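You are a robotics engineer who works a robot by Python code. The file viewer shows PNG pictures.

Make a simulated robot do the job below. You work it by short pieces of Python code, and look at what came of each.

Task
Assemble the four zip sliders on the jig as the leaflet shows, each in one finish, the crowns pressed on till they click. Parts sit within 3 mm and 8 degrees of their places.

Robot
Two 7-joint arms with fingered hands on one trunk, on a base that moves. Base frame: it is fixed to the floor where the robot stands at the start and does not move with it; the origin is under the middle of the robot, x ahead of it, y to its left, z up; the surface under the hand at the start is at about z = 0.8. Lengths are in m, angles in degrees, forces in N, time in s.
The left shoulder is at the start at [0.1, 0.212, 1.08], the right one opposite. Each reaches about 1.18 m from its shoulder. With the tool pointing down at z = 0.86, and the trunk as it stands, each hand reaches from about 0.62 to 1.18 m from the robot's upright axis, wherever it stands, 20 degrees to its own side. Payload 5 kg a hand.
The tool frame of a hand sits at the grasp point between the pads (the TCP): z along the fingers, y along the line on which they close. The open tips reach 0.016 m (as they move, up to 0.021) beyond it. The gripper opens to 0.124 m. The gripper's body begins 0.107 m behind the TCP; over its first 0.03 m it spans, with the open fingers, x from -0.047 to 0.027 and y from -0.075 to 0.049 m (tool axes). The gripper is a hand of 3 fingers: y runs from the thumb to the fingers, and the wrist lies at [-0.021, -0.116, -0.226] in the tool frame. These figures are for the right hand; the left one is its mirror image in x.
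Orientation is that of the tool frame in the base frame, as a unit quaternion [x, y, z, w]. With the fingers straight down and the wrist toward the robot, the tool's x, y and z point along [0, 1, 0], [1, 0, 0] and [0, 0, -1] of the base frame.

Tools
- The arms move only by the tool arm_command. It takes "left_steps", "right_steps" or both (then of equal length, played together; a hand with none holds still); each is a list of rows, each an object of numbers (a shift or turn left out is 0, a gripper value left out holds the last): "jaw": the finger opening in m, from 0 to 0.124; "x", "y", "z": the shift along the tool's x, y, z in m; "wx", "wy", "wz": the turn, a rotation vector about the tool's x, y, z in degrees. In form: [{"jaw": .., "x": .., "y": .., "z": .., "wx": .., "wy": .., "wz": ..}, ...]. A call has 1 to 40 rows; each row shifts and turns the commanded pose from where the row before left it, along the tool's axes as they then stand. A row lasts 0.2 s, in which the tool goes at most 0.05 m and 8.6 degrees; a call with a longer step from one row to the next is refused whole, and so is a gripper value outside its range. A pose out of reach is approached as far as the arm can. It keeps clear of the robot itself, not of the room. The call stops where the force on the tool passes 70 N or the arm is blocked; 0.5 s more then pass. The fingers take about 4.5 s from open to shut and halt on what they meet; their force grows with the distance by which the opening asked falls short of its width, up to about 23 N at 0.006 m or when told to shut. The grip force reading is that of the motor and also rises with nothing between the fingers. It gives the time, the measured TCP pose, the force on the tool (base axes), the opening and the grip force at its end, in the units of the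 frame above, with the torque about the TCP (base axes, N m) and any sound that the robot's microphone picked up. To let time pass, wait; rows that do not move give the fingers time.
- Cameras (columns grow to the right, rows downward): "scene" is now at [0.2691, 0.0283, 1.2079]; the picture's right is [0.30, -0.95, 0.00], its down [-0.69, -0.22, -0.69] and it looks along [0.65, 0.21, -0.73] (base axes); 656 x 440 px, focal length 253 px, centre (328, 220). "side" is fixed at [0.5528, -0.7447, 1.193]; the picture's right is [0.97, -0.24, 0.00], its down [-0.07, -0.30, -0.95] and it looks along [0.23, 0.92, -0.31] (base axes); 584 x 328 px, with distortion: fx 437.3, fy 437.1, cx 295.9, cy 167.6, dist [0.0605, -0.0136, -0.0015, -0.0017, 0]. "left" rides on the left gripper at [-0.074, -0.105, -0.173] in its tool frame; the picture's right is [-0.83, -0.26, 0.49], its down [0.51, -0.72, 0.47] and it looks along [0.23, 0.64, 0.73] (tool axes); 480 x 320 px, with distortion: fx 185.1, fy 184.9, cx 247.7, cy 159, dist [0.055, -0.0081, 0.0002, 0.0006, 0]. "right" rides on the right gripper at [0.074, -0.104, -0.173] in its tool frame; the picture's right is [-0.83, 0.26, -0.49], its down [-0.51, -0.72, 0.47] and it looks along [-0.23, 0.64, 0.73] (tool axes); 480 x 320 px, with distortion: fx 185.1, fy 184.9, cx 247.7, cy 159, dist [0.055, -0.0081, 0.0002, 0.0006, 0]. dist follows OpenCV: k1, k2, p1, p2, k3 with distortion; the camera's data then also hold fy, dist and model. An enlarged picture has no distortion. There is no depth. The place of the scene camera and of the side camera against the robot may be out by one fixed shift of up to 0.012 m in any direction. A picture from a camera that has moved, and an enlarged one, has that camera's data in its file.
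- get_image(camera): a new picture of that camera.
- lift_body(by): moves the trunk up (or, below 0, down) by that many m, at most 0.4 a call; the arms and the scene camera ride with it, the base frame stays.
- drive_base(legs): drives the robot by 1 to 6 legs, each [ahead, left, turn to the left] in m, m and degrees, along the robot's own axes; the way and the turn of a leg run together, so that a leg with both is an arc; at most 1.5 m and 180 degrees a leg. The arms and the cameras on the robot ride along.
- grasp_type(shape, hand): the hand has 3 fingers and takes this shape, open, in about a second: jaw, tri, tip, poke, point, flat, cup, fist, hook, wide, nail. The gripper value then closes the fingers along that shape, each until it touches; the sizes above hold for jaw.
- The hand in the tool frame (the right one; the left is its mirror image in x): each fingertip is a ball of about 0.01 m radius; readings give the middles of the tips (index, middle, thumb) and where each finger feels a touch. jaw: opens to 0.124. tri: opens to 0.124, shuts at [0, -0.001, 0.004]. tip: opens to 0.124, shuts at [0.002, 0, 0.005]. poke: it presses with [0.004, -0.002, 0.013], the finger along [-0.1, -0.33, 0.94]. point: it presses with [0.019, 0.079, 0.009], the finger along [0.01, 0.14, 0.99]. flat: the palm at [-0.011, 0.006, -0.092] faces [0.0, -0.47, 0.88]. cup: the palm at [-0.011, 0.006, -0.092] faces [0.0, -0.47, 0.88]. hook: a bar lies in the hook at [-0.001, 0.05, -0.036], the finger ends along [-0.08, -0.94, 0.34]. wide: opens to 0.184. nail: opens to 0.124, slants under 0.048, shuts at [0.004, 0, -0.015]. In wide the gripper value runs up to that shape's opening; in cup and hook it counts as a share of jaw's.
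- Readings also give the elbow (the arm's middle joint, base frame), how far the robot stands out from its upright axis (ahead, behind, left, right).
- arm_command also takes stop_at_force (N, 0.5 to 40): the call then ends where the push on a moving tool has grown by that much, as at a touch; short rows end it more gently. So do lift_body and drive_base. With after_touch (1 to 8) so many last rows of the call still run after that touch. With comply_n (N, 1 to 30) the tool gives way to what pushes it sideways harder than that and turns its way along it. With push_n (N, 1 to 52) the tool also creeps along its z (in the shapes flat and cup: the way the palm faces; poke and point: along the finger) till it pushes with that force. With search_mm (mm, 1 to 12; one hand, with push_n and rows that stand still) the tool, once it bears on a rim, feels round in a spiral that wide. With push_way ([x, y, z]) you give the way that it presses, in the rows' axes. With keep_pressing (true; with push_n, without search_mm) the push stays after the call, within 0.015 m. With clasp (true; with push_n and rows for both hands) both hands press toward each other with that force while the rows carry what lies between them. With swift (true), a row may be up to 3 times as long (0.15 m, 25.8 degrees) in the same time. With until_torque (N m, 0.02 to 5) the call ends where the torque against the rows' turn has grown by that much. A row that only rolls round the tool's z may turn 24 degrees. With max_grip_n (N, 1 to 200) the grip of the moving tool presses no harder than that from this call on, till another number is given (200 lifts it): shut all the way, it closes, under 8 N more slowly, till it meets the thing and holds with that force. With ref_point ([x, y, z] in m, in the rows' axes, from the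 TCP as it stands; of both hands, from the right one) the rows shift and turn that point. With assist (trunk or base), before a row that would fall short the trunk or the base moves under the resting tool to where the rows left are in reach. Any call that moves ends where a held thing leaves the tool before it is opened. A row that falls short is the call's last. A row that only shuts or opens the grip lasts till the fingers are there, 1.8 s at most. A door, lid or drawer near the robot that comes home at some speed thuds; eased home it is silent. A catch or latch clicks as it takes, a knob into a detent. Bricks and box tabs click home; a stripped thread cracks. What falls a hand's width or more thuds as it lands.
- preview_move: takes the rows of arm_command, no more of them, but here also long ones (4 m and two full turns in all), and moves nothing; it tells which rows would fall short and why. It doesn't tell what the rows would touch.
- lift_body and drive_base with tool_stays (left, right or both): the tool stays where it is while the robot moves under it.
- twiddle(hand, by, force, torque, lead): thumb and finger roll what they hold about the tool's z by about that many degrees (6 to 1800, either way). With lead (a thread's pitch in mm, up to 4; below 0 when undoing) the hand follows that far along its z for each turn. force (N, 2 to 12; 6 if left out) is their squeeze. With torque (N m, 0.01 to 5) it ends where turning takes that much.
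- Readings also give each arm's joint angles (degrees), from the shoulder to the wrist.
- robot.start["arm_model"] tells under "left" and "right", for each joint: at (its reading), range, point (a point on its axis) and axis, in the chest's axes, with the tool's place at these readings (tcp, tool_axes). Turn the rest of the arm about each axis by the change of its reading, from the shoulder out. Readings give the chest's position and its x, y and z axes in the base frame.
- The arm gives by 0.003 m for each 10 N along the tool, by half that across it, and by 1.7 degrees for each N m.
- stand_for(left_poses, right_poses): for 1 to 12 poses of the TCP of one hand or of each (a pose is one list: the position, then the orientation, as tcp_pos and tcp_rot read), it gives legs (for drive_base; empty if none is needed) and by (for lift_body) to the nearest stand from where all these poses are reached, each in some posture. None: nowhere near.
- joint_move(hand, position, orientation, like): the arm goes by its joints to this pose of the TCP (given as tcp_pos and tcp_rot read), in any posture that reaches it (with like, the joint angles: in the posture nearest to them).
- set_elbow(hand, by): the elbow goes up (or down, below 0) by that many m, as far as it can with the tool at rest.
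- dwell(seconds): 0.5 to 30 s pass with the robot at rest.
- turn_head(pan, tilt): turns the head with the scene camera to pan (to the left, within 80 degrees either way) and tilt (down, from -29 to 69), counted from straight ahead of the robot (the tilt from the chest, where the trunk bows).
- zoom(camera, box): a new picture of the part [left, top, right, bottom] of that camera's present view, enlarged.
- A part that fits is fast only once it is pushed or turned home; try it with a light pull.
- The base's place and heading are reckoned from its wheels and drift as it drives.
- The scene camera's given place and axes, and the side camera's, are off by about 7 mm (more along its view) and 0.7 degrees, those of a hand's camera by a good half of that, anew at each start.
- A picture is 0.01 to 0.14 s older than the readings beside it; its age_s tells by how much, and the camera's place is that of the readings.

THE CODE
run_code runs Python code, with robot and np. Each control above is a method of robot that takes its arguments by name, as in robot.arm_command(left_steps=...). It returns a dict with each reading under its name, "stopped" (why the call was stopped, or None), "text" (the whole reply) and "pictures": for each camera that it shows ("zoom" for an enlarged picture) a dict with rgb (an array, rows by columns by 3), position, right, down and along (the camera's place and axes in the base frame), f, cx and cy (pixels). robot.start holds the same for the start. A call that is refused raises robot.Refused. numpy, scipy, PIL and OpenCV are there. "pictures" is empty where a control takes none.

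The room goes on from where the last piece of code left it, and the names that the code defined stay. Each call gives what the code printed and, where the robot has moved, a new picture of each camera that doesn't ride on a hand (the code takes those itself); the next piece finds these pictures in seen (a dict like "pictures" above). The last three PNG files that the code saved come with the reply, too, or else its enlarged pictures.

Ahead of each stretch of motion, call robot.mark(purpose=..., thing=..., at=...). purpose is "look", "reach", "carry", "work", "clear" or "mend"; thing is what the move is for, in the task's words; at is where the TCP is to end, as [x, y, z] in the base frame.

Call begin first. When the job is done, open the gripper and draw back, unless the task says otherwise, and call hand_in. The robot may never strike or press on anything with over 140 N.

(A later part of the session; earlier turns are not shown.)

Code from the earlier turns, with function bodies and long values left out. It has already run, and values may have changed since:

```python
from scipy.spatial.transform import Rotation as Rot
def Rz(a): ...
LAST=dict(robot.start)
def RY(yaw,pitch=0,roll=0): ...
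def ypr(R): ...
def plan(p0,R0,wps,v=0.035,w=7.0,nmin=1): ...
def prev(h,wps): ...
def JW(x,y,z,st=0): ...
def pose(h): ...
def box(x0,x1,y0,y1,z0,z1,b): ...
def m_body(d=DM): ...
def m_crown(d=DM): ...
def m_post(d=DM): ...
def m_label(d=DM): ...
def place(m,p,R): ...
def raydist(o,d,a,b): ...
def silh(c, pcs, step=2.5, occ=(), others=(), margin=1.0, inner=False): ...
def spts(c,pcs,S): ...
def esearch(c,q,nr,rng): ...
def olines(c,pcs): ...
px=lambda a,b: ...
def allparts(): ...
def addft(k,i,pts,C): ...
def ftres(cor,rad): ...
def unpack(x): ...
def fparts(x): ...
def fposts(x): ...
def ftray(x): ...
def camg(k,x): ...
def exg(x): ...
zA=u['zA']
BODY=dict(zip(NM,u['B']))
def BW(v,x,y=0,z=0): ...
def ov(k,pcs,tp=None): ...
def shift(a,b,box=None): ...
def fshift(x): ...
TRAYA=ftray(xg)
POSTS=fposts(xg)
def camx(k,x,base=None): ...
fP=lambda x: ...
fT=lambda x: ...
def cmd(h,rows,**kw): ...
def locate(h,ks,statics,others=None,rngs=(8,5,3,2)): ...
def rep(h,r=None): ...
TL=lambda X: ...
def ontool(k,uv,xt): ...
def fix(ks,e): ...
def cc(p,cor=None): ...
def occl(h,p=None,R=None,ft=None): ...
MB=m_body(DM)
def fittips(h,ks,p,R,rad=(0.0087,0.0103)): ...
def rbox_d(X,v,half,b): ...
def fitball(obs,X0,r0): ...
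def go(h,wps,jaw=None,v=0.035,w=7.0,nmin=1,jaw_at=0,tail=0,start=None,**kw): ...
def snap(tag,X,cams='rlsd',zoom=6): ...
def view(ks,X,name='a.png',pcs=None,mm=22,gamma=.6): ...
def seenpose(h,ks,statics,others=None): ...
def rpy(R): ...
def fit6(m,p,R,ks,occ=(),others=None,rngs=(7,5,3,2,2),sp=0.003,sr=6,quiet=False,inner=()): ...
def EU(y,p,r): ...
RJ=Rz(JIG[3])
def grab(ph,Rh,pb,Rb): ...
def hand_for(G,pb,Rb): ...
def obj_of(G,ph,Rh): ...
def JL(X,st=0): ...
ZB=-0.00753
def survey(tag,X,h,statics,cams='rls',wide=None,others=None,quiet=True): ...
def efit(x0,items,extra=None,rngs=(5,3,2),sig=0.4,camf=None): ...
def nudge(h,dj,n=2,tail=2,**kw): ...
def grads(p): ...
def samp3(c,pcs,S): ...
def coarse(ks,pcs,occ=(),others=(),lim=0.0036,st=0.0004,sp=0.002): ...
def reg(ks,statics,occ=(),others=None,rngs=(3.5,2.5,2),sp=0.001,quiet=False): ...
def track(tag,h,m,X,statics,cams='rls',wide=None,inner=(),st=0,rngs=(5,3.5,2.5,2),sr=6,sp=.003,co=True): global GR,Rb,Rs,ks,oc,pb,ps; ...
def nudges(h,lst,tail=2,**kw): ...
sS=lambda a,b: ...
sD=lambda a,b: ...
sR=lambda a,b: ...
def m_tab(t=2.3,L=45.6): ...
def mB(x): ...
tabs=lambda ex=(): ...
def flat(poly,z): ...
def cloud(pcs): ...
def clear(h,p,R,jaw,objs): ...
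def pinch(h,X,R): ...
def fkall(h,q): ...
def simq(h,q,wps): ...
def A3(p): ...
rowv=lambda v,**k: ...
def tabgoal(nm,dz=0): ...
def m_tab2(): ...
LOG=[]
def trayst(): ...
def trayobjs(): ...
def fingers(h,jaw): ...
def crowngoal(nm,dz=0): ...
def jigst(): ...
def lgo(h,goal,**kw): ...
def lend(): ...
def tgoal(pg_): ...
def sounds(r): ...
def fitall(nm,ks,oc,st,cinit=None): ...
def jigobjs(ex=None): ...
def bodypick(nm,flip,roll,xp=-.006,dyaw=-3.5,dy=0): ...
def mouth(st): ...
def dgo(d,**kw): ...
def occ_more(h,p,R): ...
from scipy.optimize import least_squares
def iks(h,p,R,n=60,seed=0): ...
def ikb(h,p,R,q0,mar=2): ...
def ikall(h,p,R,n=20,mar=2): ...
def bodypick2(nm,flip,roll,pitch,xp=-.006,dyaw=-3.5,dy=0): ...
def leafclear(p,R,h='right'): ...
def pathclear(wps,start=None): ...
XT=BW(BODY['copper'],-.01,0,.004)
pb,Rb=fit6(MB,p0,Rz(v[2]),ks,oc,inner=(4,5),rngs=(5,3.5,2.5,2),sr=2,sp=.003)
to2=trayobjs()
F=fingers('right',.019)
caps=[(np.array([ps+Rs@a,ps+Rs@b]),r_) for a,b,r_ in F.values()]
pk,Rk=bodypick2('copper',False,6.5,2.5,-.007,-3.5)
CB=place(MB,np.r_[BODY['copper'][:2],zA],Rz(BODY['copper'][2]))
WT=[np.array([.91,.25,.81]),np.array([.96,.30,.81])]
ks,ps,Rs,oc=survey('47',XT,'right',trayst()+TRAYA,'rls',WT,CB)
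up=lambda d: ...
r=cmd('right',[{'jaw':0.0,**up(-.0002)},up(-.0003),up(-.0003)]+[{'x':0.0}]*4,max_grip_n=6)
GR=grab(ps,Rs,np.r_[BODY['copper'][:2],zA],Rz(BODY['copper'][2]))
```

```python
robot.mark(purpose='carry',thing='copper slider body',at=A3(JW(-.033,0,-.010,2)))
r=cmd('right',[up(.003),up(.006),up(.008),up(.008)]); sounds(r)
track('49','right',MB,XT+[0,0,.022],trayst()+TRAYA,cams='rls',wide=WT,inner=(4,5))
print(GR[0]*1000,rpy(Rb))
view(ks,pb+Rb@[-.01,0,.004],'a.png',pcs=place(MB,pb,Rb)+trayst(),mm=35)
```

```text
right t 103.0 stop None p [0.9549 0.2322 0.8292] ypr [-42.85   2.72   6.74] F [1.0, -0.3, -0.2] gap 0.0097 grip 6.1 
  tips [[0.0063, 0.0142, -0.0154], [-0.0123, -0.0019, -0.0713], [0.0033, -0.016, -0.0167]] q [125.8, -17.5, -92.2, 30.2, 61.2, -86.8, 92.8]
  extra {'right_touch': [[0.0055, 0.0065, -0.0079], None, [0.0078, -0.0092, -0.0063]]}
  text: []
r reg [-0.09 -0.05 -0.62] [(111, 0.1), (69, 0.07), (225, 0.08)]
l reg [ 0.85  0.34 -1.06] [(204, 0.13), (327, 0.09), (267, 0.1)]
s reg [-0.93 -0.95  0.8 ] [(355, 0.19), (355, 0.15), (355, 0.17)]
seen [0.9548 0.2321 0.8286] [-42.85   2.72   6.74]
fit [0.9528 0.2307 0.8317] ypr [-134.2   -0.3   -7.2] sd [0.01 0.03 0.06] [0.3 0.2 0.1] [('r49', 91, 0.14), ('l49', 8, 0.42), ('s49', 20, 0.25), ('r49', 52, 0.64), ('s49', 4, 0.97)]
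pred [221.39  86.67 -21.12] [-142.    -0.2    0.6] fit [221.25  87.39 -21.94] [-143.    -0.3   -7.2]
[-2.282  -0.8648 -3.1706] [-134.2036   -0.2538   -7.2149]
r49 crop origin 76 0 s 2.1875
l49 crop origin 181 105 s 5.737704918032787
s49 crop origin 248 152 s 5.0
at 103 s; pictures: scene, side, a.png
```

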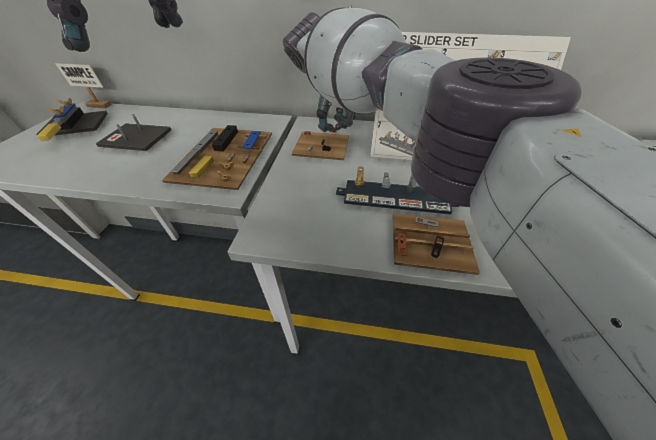

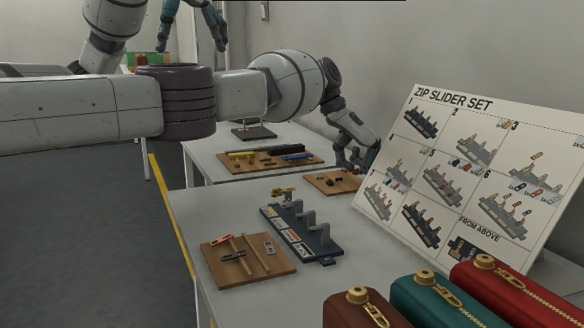

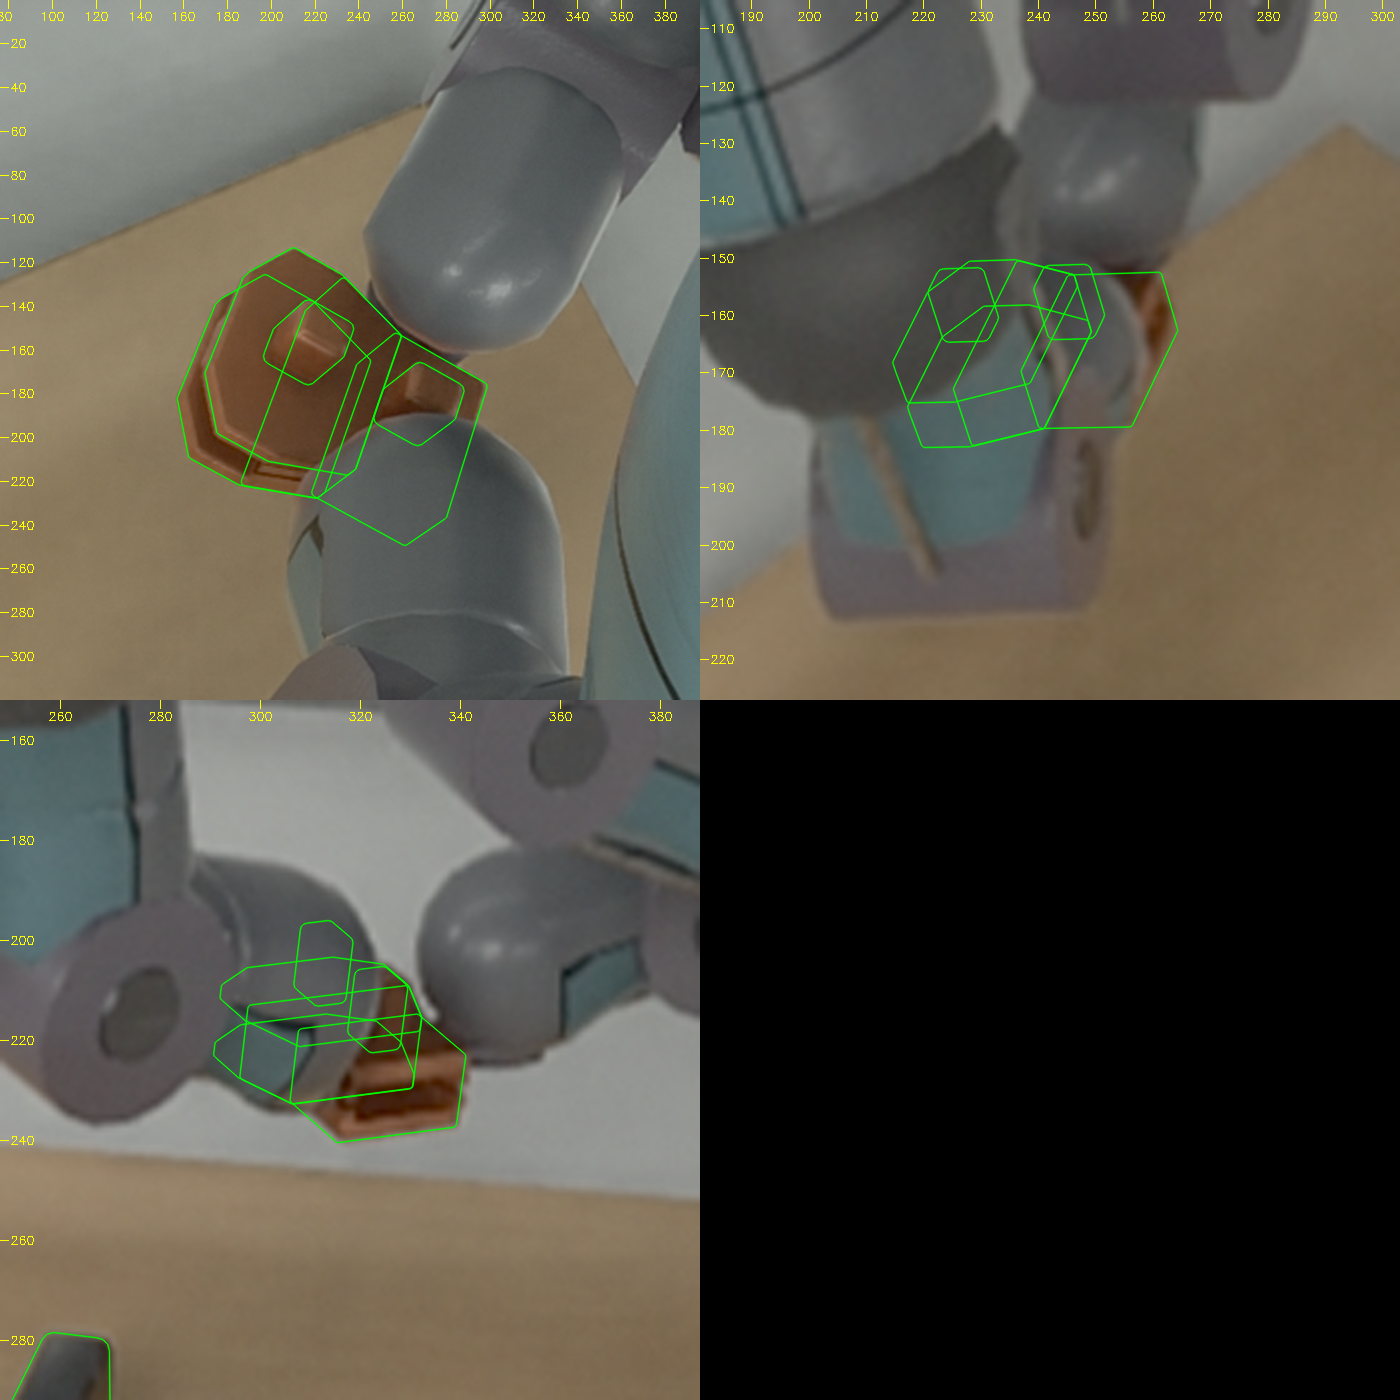

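```python
def cl(p,R,jaw,objs): return {k:float(v) for k,v in clear('right',p,R,jaw,objs).items()}
ph,Rh=hand_for(GR,JW(-.033,0,ZB,2),RJ); pe,_=hand_for(GR,JW(-.008,0,ZB,2),RJ)
print(ph,ypr(Rh),cl(ph,Rh,.010,jigobjs()),cl(pe,Rh,.010,jigobjs()),cl(pe,Rh,.017,jigobjs()), JL(JW(0,0,0,3),2))
wps=[(ps+[-.004,0,.025],Rs),(np.array([.90,.22,.89]),RY(-25,2.7,5)),(np.array([.78,.11,.91]),RY(40,2.7,2)),(ph+RJ@[-.012,0,.035],RY(95,2.7,0)),(ph+RJ@[-.006,0,.008],Rh),(ph,Rh)]
print(pathclear(wps)); prev('right',wps)
mn={}
for a in plan(ps,Rs,wps,v=.006,w=3):
    for k,v in cl(*a,.010,jigobjs()).items(): mn[k]=min(mn.get(k,9),v)
print(mn)
```

```text
[ 0.7305 -0.0126  0.8431] [100.1368   2.8051  -0.4752] {} {'post2:i1': 3.3, 'post2:t1': 2.8} {} [  0. -60.   0.]
27
every row is in reach
right fingertips at the last pose, as now bent (base frame): [[0.724, -0.001, 0.861], [0.747, -0.013, 0.915], [0.732, -0.029, 0.862]]
{}
at 103 s; pictures: scene, side
```

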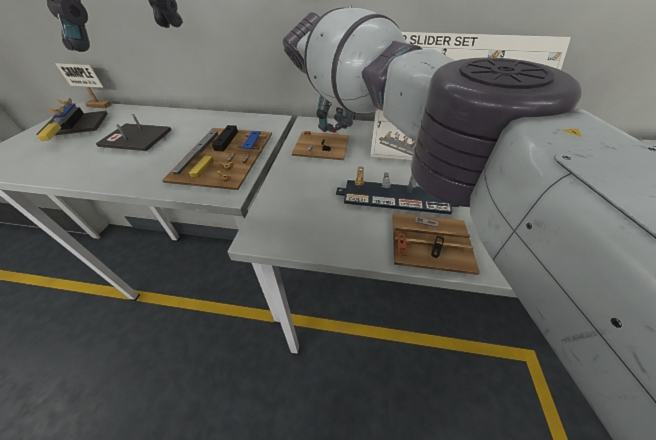

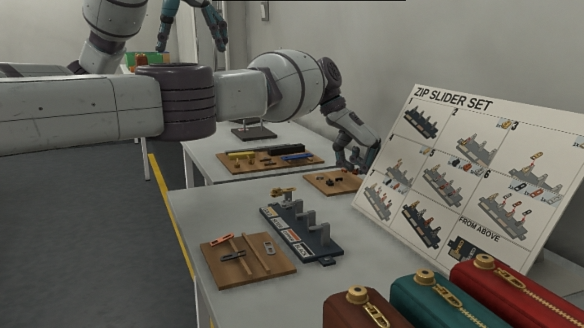

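```python
def ikq3(p,R,q3,q0):
    def f(q):
        pp,RR,_,_=fkall('right',q); return np.r_[(p-pp)*1000,Rot.from_matrix(R@RR.T).as_rotvec()*300,q[2]-q3]
    q=least_squares(f,np.array(q0,float)).x; pts=fkall('right',q)[2]
    S=np.array([pts[3]+t*(pts[5]-pts[3]) for t in np.linspace(0,1,30)])
    d=np.linalg.norm(np.maximum(0,np.maximum([.65,-.7,.8]-S,S-[.95,-.35,.945])),axis=1).min()
    return q.round(0),pts[3].round(3),round(d,3)
for q3 in(-92,-80,-70,-60,-50): print(ikq3(ph,Rh,q3,[130,36,-92,96,115,-66,-40]))
print(simq('right',LAST['right_joint angles'],wps)[-1].round(0))
for L in LOG: 
    if np.abs(np.array(L['q1'])-L['q0']).max()>15: print(np.round(L['q0']),np.round(L['q1']))
```

```text
(array([127.,  37., -92.,  92., 120., -64., -51.]), array([ 0.506, -0.468,  1.081]), np.float64(0.135))
(array([118.,  36., -80.,  92., 112., -71., -47.]), array([ 0.504, -0.465,  1.029]), np.float64(0.107))
(array([111.,  35., -70.,  92., 106., -77., -45.]), array([ 0.502, -0.455,  0.985]), np.float64(0.085))
(array([105.,  32., -60.,  92., 100., -83., -44.]), array([ 0.499, -0.439,  0.941]), np.float64(0.069))
(array([ 98.,  28., -50.,  92.,  94., -90., -43.]), array([ 0.495, -0.413,  0.897]), np.float64(0.068))
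[116.  36. -77.  92. 111. -73. -47.]
[126. -17. -93.  40.  56. -84.  85.] [ 145.    8. -115.   93.   96. -102.  163.]
[ 145.   10. -112.   89.   98. -102.  156.] [126. -17. -94.  32.  61. -86.  94.]
at 103 s; pictures: none, as the robot has not moved
```

```python
robot.mark(purpose='carry',thing='copper slider body',at=A3(ph))
r=lgo('right',wps,v=.03,w=7,tail=1); sounds(r); print(LAST['right_elbow'])
XJ=JW(-.030,0,-.003,2); WJ=[JW(-.035,-.10,-.04)]
track('50','right',MB,XJ,jigst(),cams='rlsd',wide=WJ,inner=(4,5),st=2); mouth(2); lend(); print(GR[0]*1000)
view(ks,pb+Rb@[-.005,0,.004],'a.png',pcs=place(MB,pb,Rb)+POSTS[6:8],mm=30)
```

```text
right t 108.3 stop None p [ 0.7314 -0.0113  0.8483] ypr [100.26   3.26  -0.61] F [-0.3, 0.2, -0.2] gap 0.009 grip 5.8 
  tips [[0.0063, 0.0128, -0.0157], [-0.0123, -0.0019, -0.0713], [0.0033, -0.016, -0.0167]] q [115.9, 35.3, -76.3, 91.8, 110.7, -73.5, -46.7]
  extra {'right_touch': [[0.0063, 0.0066, -0.0082], None, [0.0089, -0.0107, -0.0077]]}
  text: []
[0.5047, -0.4604, 1.016]
r reg [-0.19 -2.2  -0.46] [(159, 0.07), (170, 0.06)]
l reg [ 0.86  0.51 -2.09] [(431, 0.16), (617, 0.16)]
s reg [ 0.18  0.02 -0.11] [(751, 0.1), (893, 0.1)]
d reg [ 0.03 -0.08 -0.04] [(345, 0.21), (518, 0.19)]
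seen [ 0.7312 -0.0135  0.8478] [100.26   3.26  -0.61]
fit [ 0.7338 -0.0134  0.8503] ypr [10.  -3.6 -0.2] sd [0.01 0.01 0.02] [0.2 0.1 0.1] [('r50', 90, 0.2), ('l50', 65, 0.26), ('s50', 59, 0.27), ('d50', 15, 1.09), ('r50', 51, 0.34), ('l50', 21, 0.55), ('s50', 27, 0.2), ('d50', 6, 0.46)]
pred [-32.46  -1.01  -2.77] [0.1 0.5 0.1] fit [-32.37  -0.48  -3.37] [ 1.2 -3.6 -0.2]
mouth [-32.62  -0.48   0.47]
move err [ 0.51 -1.01  4.78] [0.13 0.46 0.13] dq [  -9.9   52.8   15.9   61.6   49.5   13.3 -139.5]
[-2.4212 -0.3454 -2.5778]
r50 crop origin 63 0 s 2.229299363057325
l50 crop origin 250 76 s 4.320987654320987
s50 crop origin 250 141 s 4.166666666666667
d50 crop origin 175 65 s 3.6842105263157894
at 108 s; pictures: scene, side, a.png
```

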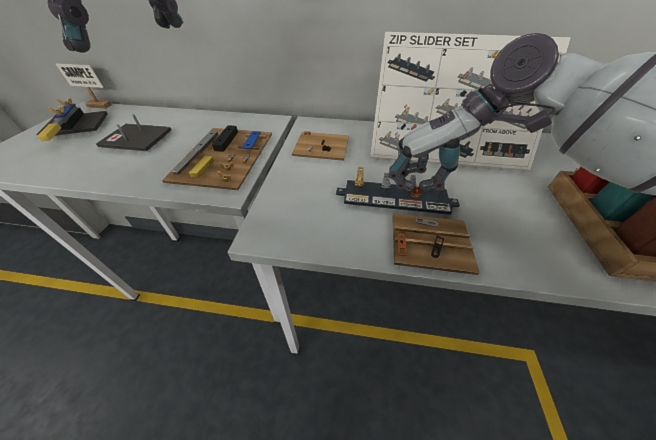

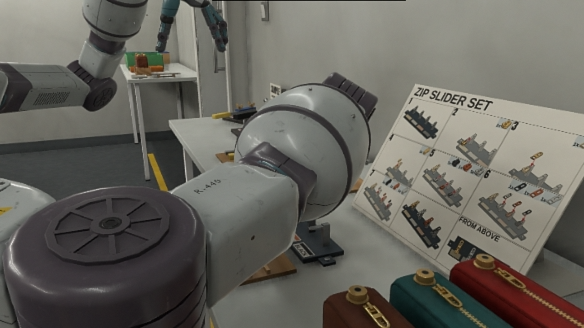

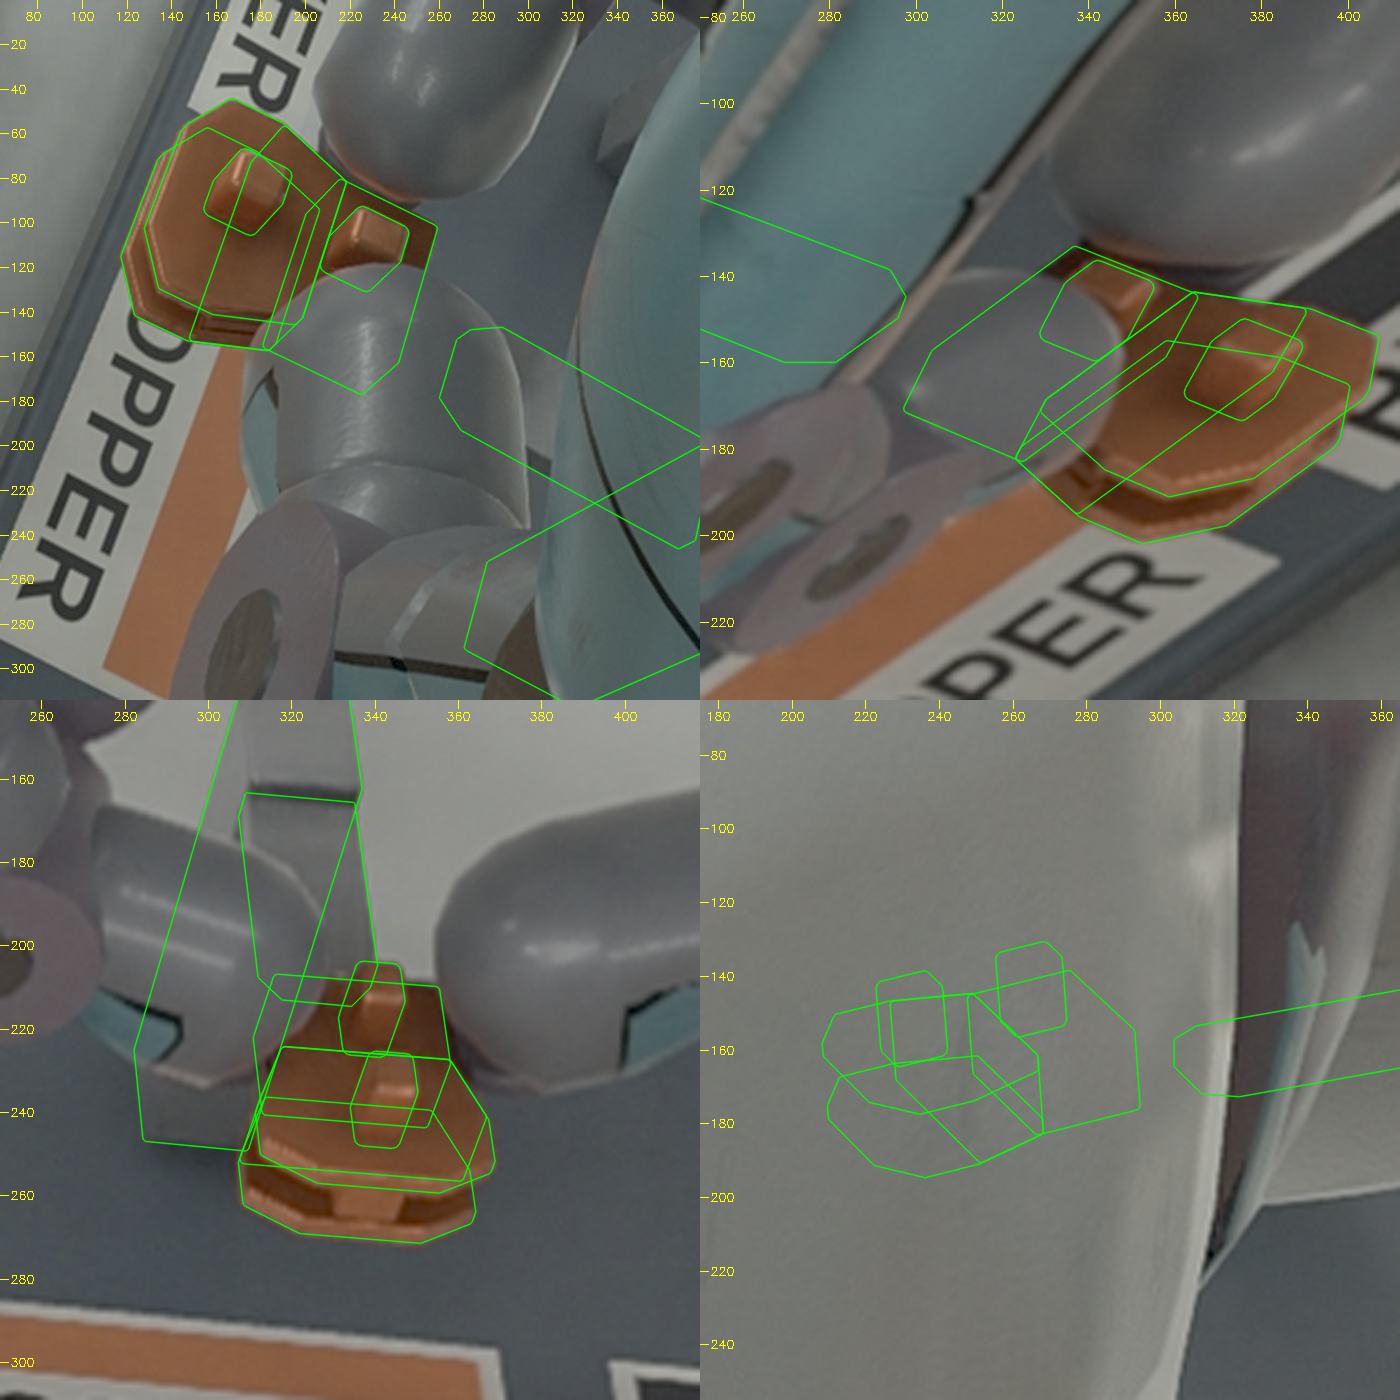

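```python
track('51','right',MB,XJ,jigst(),cams='rls',wide=WJ,inner=(4,5),st=2)
ph,Rh=hand_for(GR,JW(-.0265,0,ZB,2),RJ); pm,_=hand_for(GR,JW(-.029,0,ZB,2),RJ)
robot.mark(purpose='carry',thing='copper slider body',at=A3(ph))
r=lgo('right',[(pm,Rh),(ph,Rh)],v=.002,w=2,tail=2); sounds(r)
XJ=JW(-.026,0,-.003,2)
track('52','right',MB,XJ,jigst(),cams='rls',wide=WJ,inner=(4,5),st=2); mouth(2); lend(); print(GR[0]*1000)
view(ks,pb+Rb@[-.005,0,.004],'a.png',pcs=place(MB,pb,Rb)+POSTS[6:8],mm=30)
```

```text
r reg [-0.19 -2.2  -0.47] [(157, 0.07), (169, 0.06)]
l reg [ 0.86  0.51 -2.09] [(427, 0.16), (615, 0.16)]
s reg [ 0.17  0.02 -0.11] [(751, 0.11), (895, 0.09)]
seen [ 0.7312 -0.0135  0.8478] [100.26   3.26  -0.61]
fit [ 0.7338 -0.0134  0.8503] ypr [10.  -3.7 -0.1] sd [0.01 0.01 0.02] [0.2 0.1 0.1] [('r51', 91, 0.21), ('l51', 65, 0.27), ('s51', 59, 0.33), ('r51', 50, 0.32), ('l51', 21, 0.9), ('s51', 28, 0.38)]
pred [-32.37  -0.48  -3.37] [ 1.2 -3.6 -0.2] fit [-32.37  -0.47  -3.36] [ 1.2 -3.7 -0.1]
right t 109.8 stop None p [ 0.7371 -0.0118  0.8429] ypr [98.84  6.74 -0.63] F [0.1, 0.5, 0.3] gap 0.009 grip 5.6 
  tips [[0.0063, 0.0128, -0.0157], [-0.0123, -0.0019, -0.0713], [0.0033, -0.016, -0.0167]] q [116.3, 34.1, -77.4, 88.7, 112.7, -74.6, -46.1]
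  extra {'right_mean force': [0.01, -0.05, -0.33], 'right_touch': [[0.0058, 0.0072, -0.0069], None, [0.0095, -0.0111, -0.007]]}
  text: []
r reg [-0.18 -1.47 -0.79] [(179, 0.05), (185, 0.06)]
l reg [ 0.75  0.35 -2.  ] [(466, 0.14), (652, 0.15)]
s reg [-0.05 -0.01  0.07] [(750, 0.1), (892, 0.09)]
seen [ 0.7369 -0.0133  0.8421] [98.84  6.74 -0.63]
fit [ 0.7396 -0.0131  0.8443] ypr [ 8.5 -0.7  0.5] sd [0.01 0.01 0.02] [0.2 0.1 0.1] [('r52', 90, 0.31), ('l52', 68, 0.21), ('s52', 60, 0.3), ('r52', 51, 0.62), ('l52', 21, 0.63), ('s52', 30, 0.21)]
pred [-26.56  -1.2   -9.28] [-0.1 -0.2 -0.1] fit [-26.51  -1.1   -9.3 ] [-0.3 -0.7  0.5]
mouth [-26.56  -1.13  -5.45]
move err [-0.05 -1.2  -1.76] [-0.15 -0.18 -0.15] dq [ 0.4 -1.2 -1.1 -3.1  2.  -1.1  0.6]
[-2.4717 -0.2334 -2.5786]
r52 crop origin 57 0 s 2.229299363057325
l52 crop origin 230 86 s 4.375
s52 crop origin 247 155 s 4.216867469879518
at 110 s; pictures: scene, side, a.png
```

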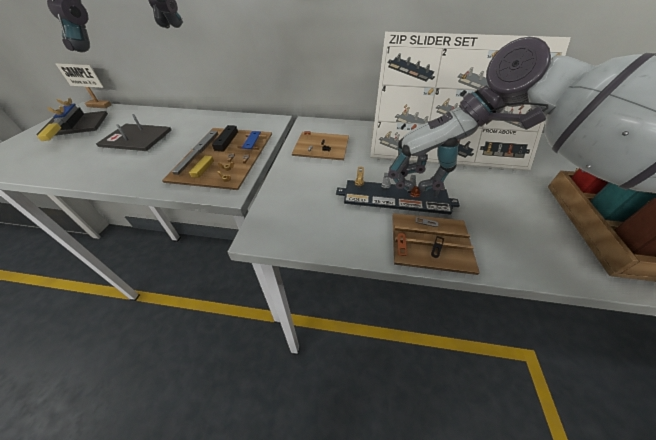

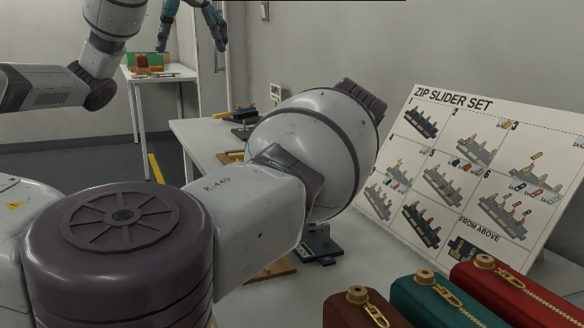

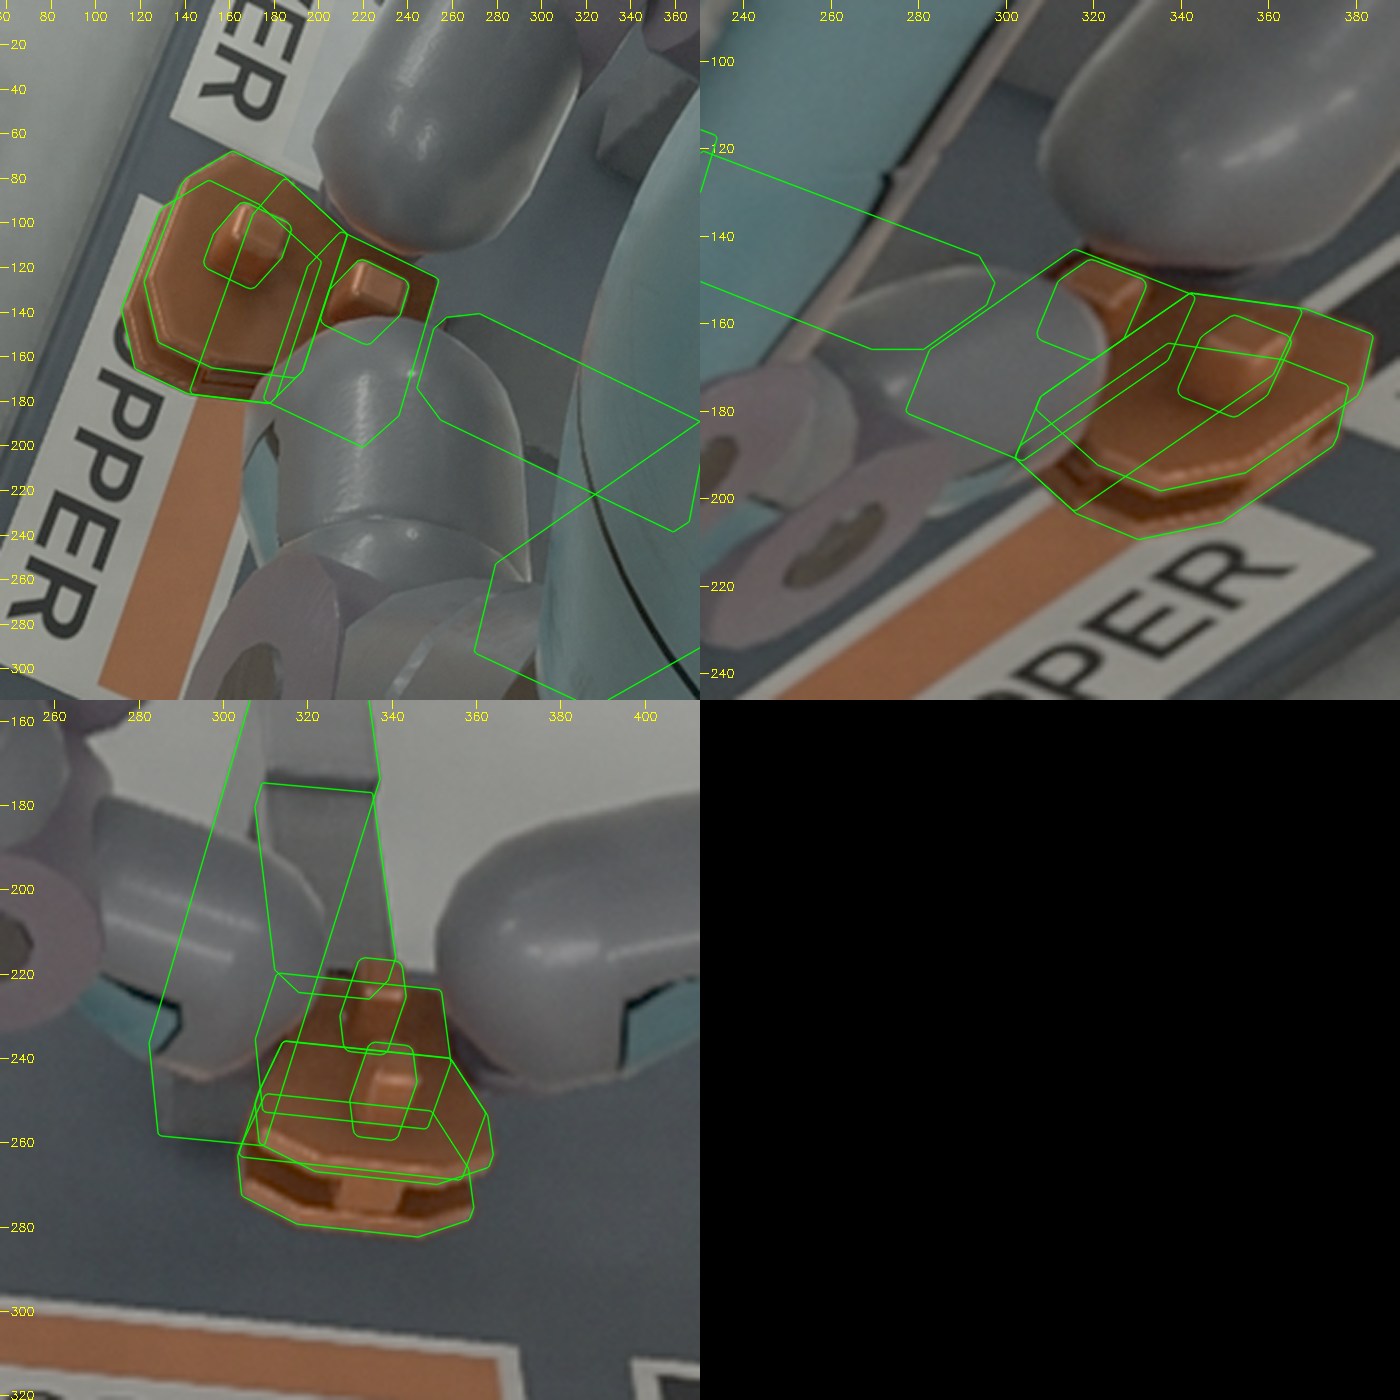

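```python
r=nudge('right',(0.9,1.0,1.7),n=2,tail=2); sounds(r)
track('53','right',MB,XJ,jigst(),cams='rls',wide=WJ,inner=(4,5),st=2); mouth(2); print(GR[0]*1000)
```

```text
right t 110.7 stop None p [ 0.7366 -0.0104  0.845 ] ypr [98.91  6.73 -0.57] F [-0.2, -0.1, -0.4] gap 0.009 grip 6.4 
  tips [[0.0063, 0.0128, -0.0157], [-0.0123, -0.0019, -0.0713], [0.0033, -0.016, -0.0167]] q [116.4, 34.0, -77.3, 88.6, 112.7, -74.7, -46.0]
  extra {'right_mean force': [-0.27, 0.06, -0.23], 'right_touch': [[0.0058, 0.0073, -0.0067], None, [0.0081, -0.0101, -0.0066]]}
  text: []
r reg [ 0.44 -1.49 -0.62] [(176, 0.06), (185, 0.07)]
l reg [ 0.75  0.41 -2.07] [(474, 0.13), (661, 0.16)]
s reg [ 0.02  0.04 -0.02] [(755, 0.1), (897, 0.09)]
seen [ 0.737  -0.0119  0.8444] [98.91  6.73 -0.57]
fit [ 0.7398 -0.0116  0.8465] ypr [ 8.7 -0.7  0.5] sd [0.01 0.01 0.02] [0.2 0.1 0.1] [('r53', 89, 0.24), ('l53', 69, 0.15), ('s53', 61, 0.33), ('r53', 53, 0.69), ('l53', 21, 0.76), ('s53', 27, 0.23)]
pred [-26.16   0.24  -7.01] [-0.2 -0.7  0.5] fit [-26.14   0.34  -7.12] [-0.  -0.7  0.5]
mouth [-26.19   0.3   -3.27]
[-2.5074 -0.1364 -2.4719]
at 111 s; pictures: scene, side, 1704_zoom.png, 1708_zoom.png, 1712_zoom.png
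```

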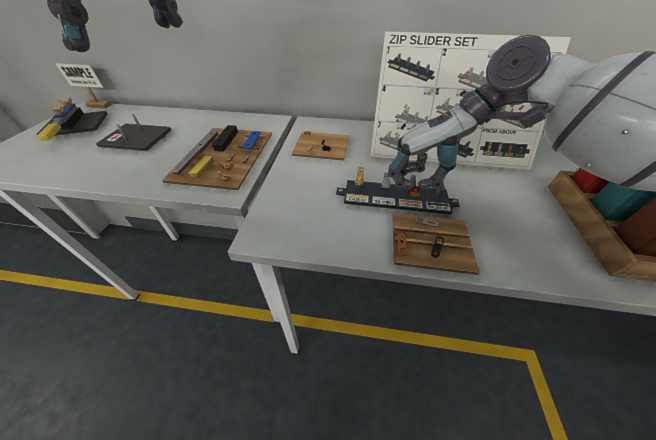

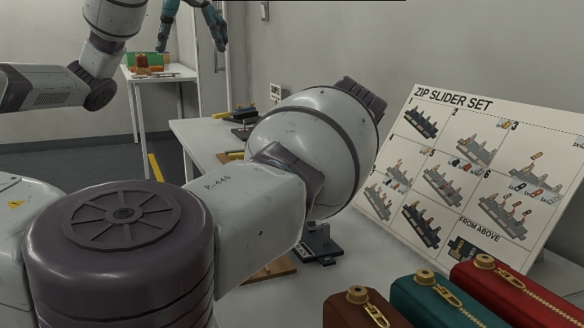

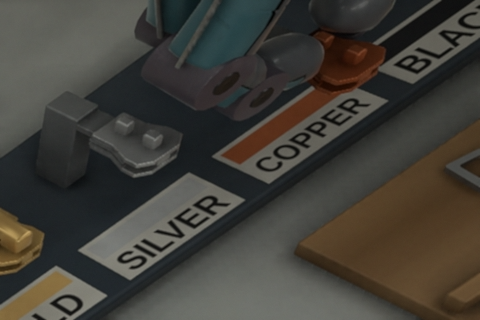

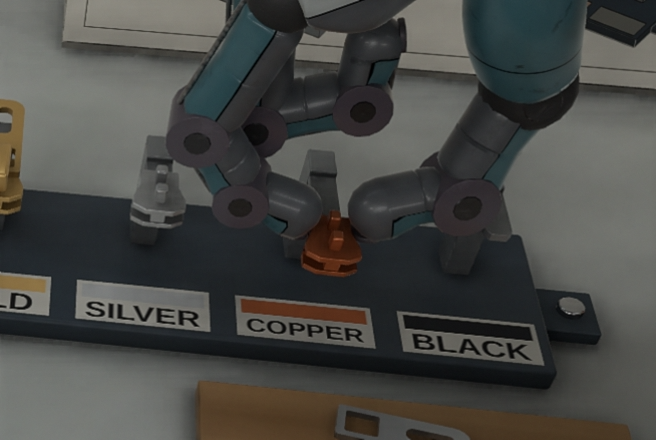

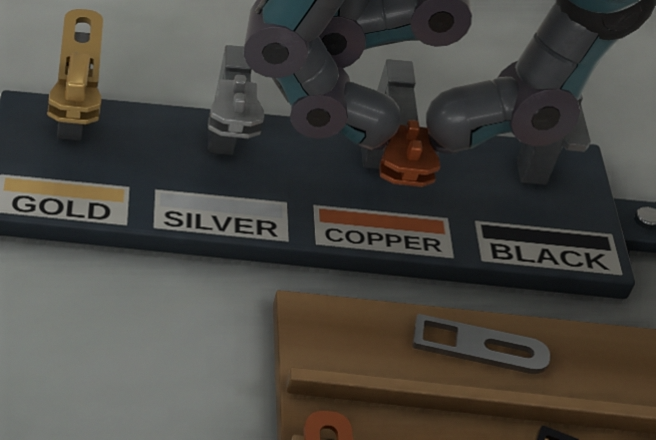

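```python
robot.mark(purpose='work',thing='copper slider body',at=A3(ps+RJ@[.018,0,0]))
r=nudge('right',(4,-.1,0),n=4,tail=2,stop_at_force=2.5); sounds(r)
track('54','right',MB,XJ,jigst(),cams='rls',wide=WJ,inner=(4,5),st=2); mouth(2); print(GR[0]*1000)
view(ks,pb+Rb@[-.005,0,.004],'a.png',pcs=place(MB,pb,Rb),mm=30)
```

```text
right t 112.1 stop None p [ 0.7405 -0.0107  0.8449] ypr [98.86  6.59 -0.68] F [0.1, 0.0, 0.1] gap 0.009 grip 6.4 
  tips [[0.0063, 0.0128, -0.0157], [-0.0123, -0.0019, -0.0713], [0.0033, -0.016, -0.0167]] q [116.4, 33.7, -77.2, 88.0, 112.7, -74.9, -46.3]
  extra {'right_mean force': [-0.19, 0.54, 0.1], 'right_touch': [[0.0057, 0.0068, -0.0075], None, [0.0099, -0.0101, -0.0063]]}
  text: []
r reg [-0.41 -1.15 -0.79] [(208, 0.09), (221, 0.07)]
l reg [ 0.79  0.41 -2.05] [(478, 0.13), (670, 0.15)]
s reg [-0.05 -0.04  0.03] [(760, 0.1), (903, 0.1)]
seen [ 0.7401 -0.0118  0.8441] [98.86  6.59 -0.68]
fit [ 0.7428 -0.0117  0.8463] ypr [ 8.5 -0.7  0.3] sd [0.01 0.01 0.02] [0.2 0.1 0.1] [('r54', 89, 0.22), ('l54', 68, 0.2), ('s54', 60, 0.16), ('r54', 51, 0.56), ('l54', 20, 1.01), ('s54', 28, 0.22)]
pred [-23.14  -0.05  -7.37] [-0.1 -0.8  0.6] fit [-23.16  -0.18  -7.31] [-0.2 -0.7  0.3]
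mouth [-23.21  -0.2   -3.46]
[-2.4763 -0.259  -2.5264]
r54 crop origin 75 0 s 2.229299363057325
l54 crop origin 219 81 s 4.375
s54 crop origin 245 144 s 4.216867469879518
at 112 s; pictures: scene, side, a.png
```

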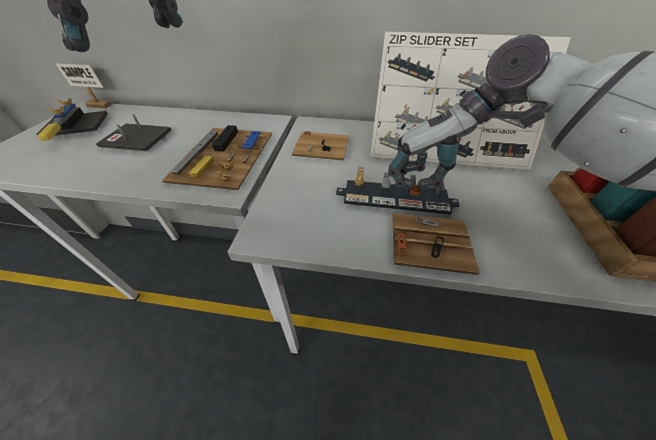

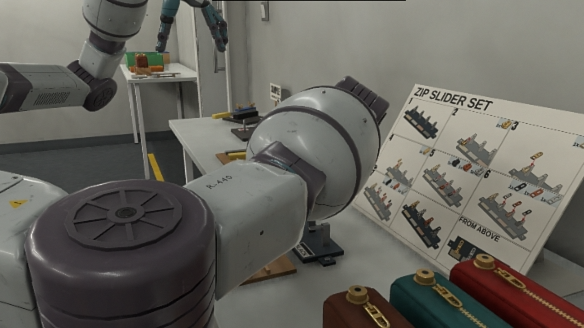

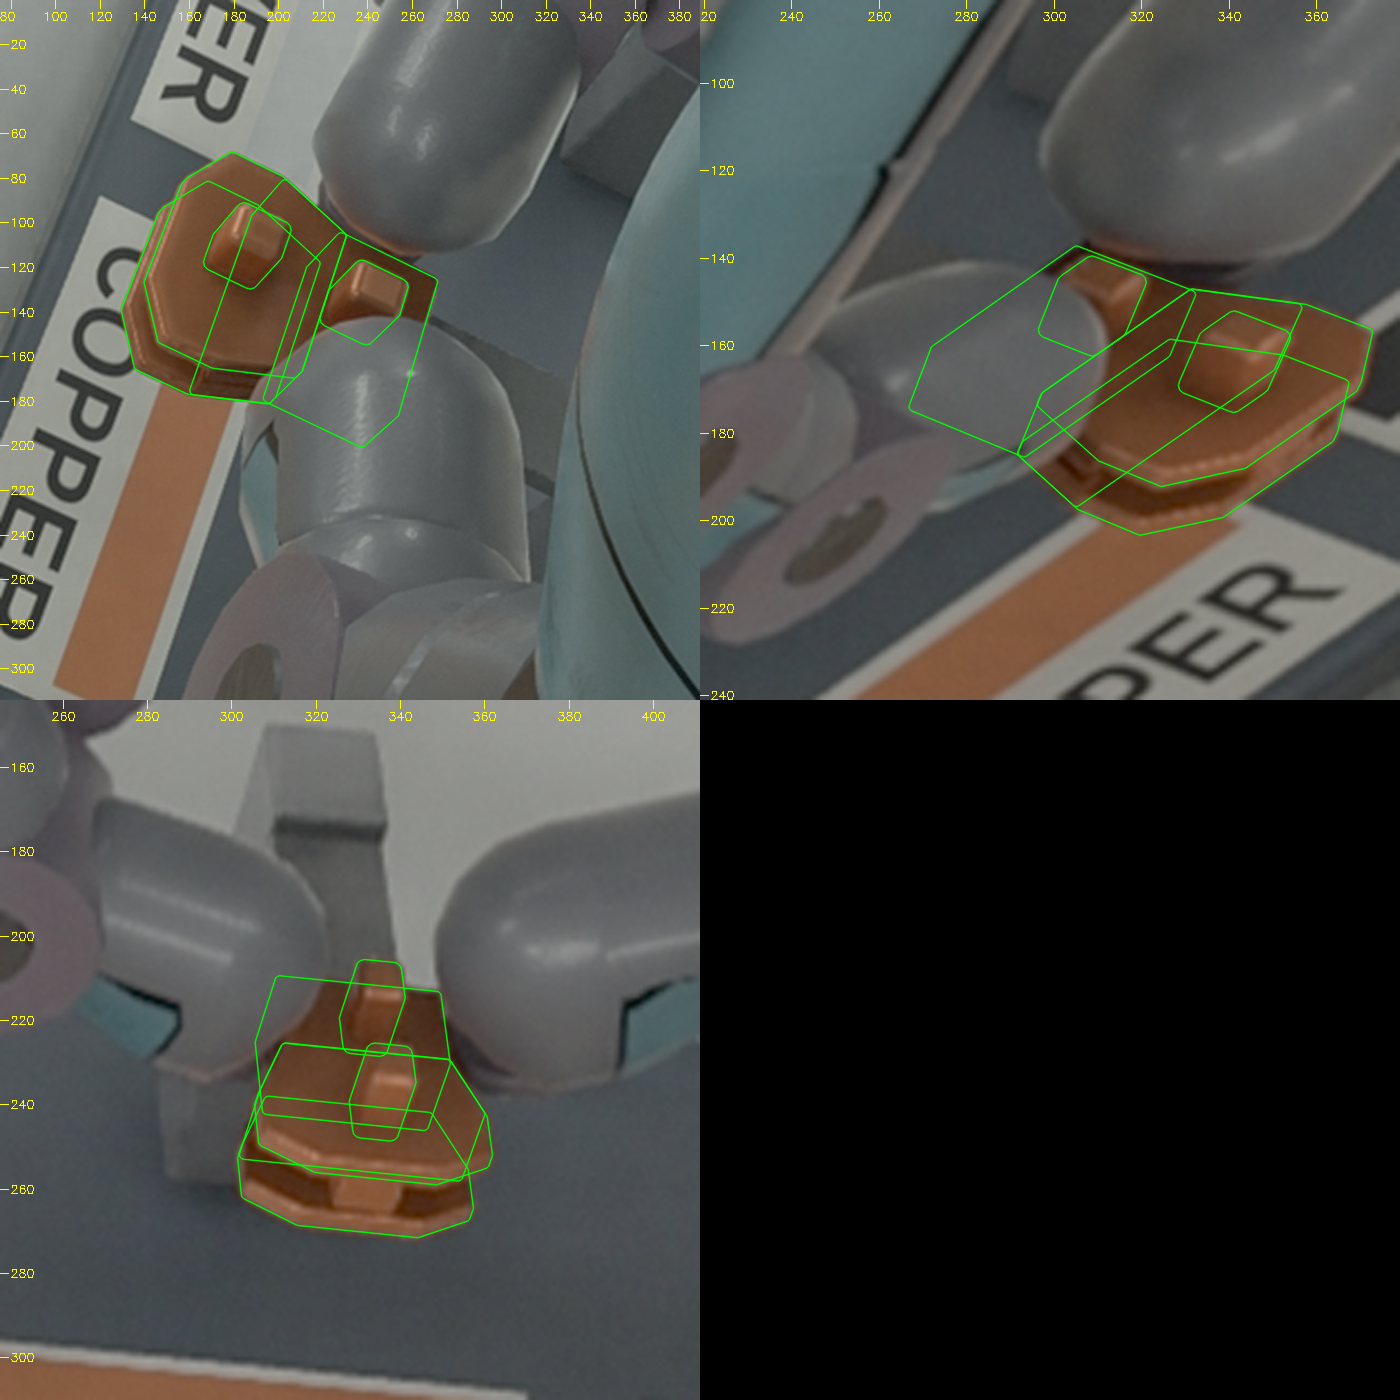

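```python
r=nudges('right',[(2,.1,0),(3,0,0),(3,0,0),(3,0,0),(2,0,0),(1.3,0,0),(1,0,0)],tail=2,stop_at_force=8); sounds(r)
XJ=JW(-.018,0,-.003,2)
track('55','right',MB,XJ,jigst(),cams='rls',wide=WJ,inner=(4,5),st=2); mouth(2); print(GR[0]*1000)
view(ks,pb+Rb@[-.005,0,.004],'a.png',pcs=place(MB,pb,Rb),mm=30)
```

```text
right t 114.1 stop None p [ 0.7549 -0.0067  0.8436] ypr [98.94  6.68 -0.63] F [-2.3, -1.2, 0.5] gap 0.009 grip 6.0 
  tips [[0.0063, 0.0128, -0.0157], [-0.0123, -0.0019, -0.0713], [0.0033, -0.016, -0.0167]] q [116.4, 32.1, -76.9, 84.8, 112.7, -75.9, -47.7]
  extra {'right_mean force': [-2.01, -1.34, 1.3], 'right_touch': [[0.0047, 0.0067, -0.0079], None, [0.0061, -0.01, -0.0069]]}
  text: []
r reg [ 0.81 -1.79  0.15] [(334, 0.09), (352, 0.06)]
l reg [ 0.71  0.46 -2.02] [(530, 0.12), (695, 0.16)]
s reg [-0.01  0.02  0.08] [(786, 0.1), (929, 0.1)]
seen [ 0.7557 -0.0085  0.8438] [98.94  6.68 -0.63]
fit [ 0.7577 -0.0087  0.846 ] ypr [8.  0.2 1. ] sd [0.01 0.01 0.02] [0.2 0.1 0.1] [('r55', 97, 0.24), ('l55', 66, 0.19), ('s55', 59, 0.28), ('r55', 50, 0.57), ('l55', 21, 0.35), ('s55', 29, 0.31)]
pred [-7.21  0.75 -7.65] [-0.1 -0.6  0.3] fit [-8.02  0.55 -7.63] [-0.8  0.2  1. ]
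mouth [-8.    0.48 -3.78]
[-1.6733 -0.4545 -2.4507]
r55 crop origin 107 5 s 2.229299363057325
l55 crop origin 176 74 s 4.487179487179487
s55 crop origin 241 132 s 4.320987654320987
at 114 s; pictures: scene, side, a.png
```

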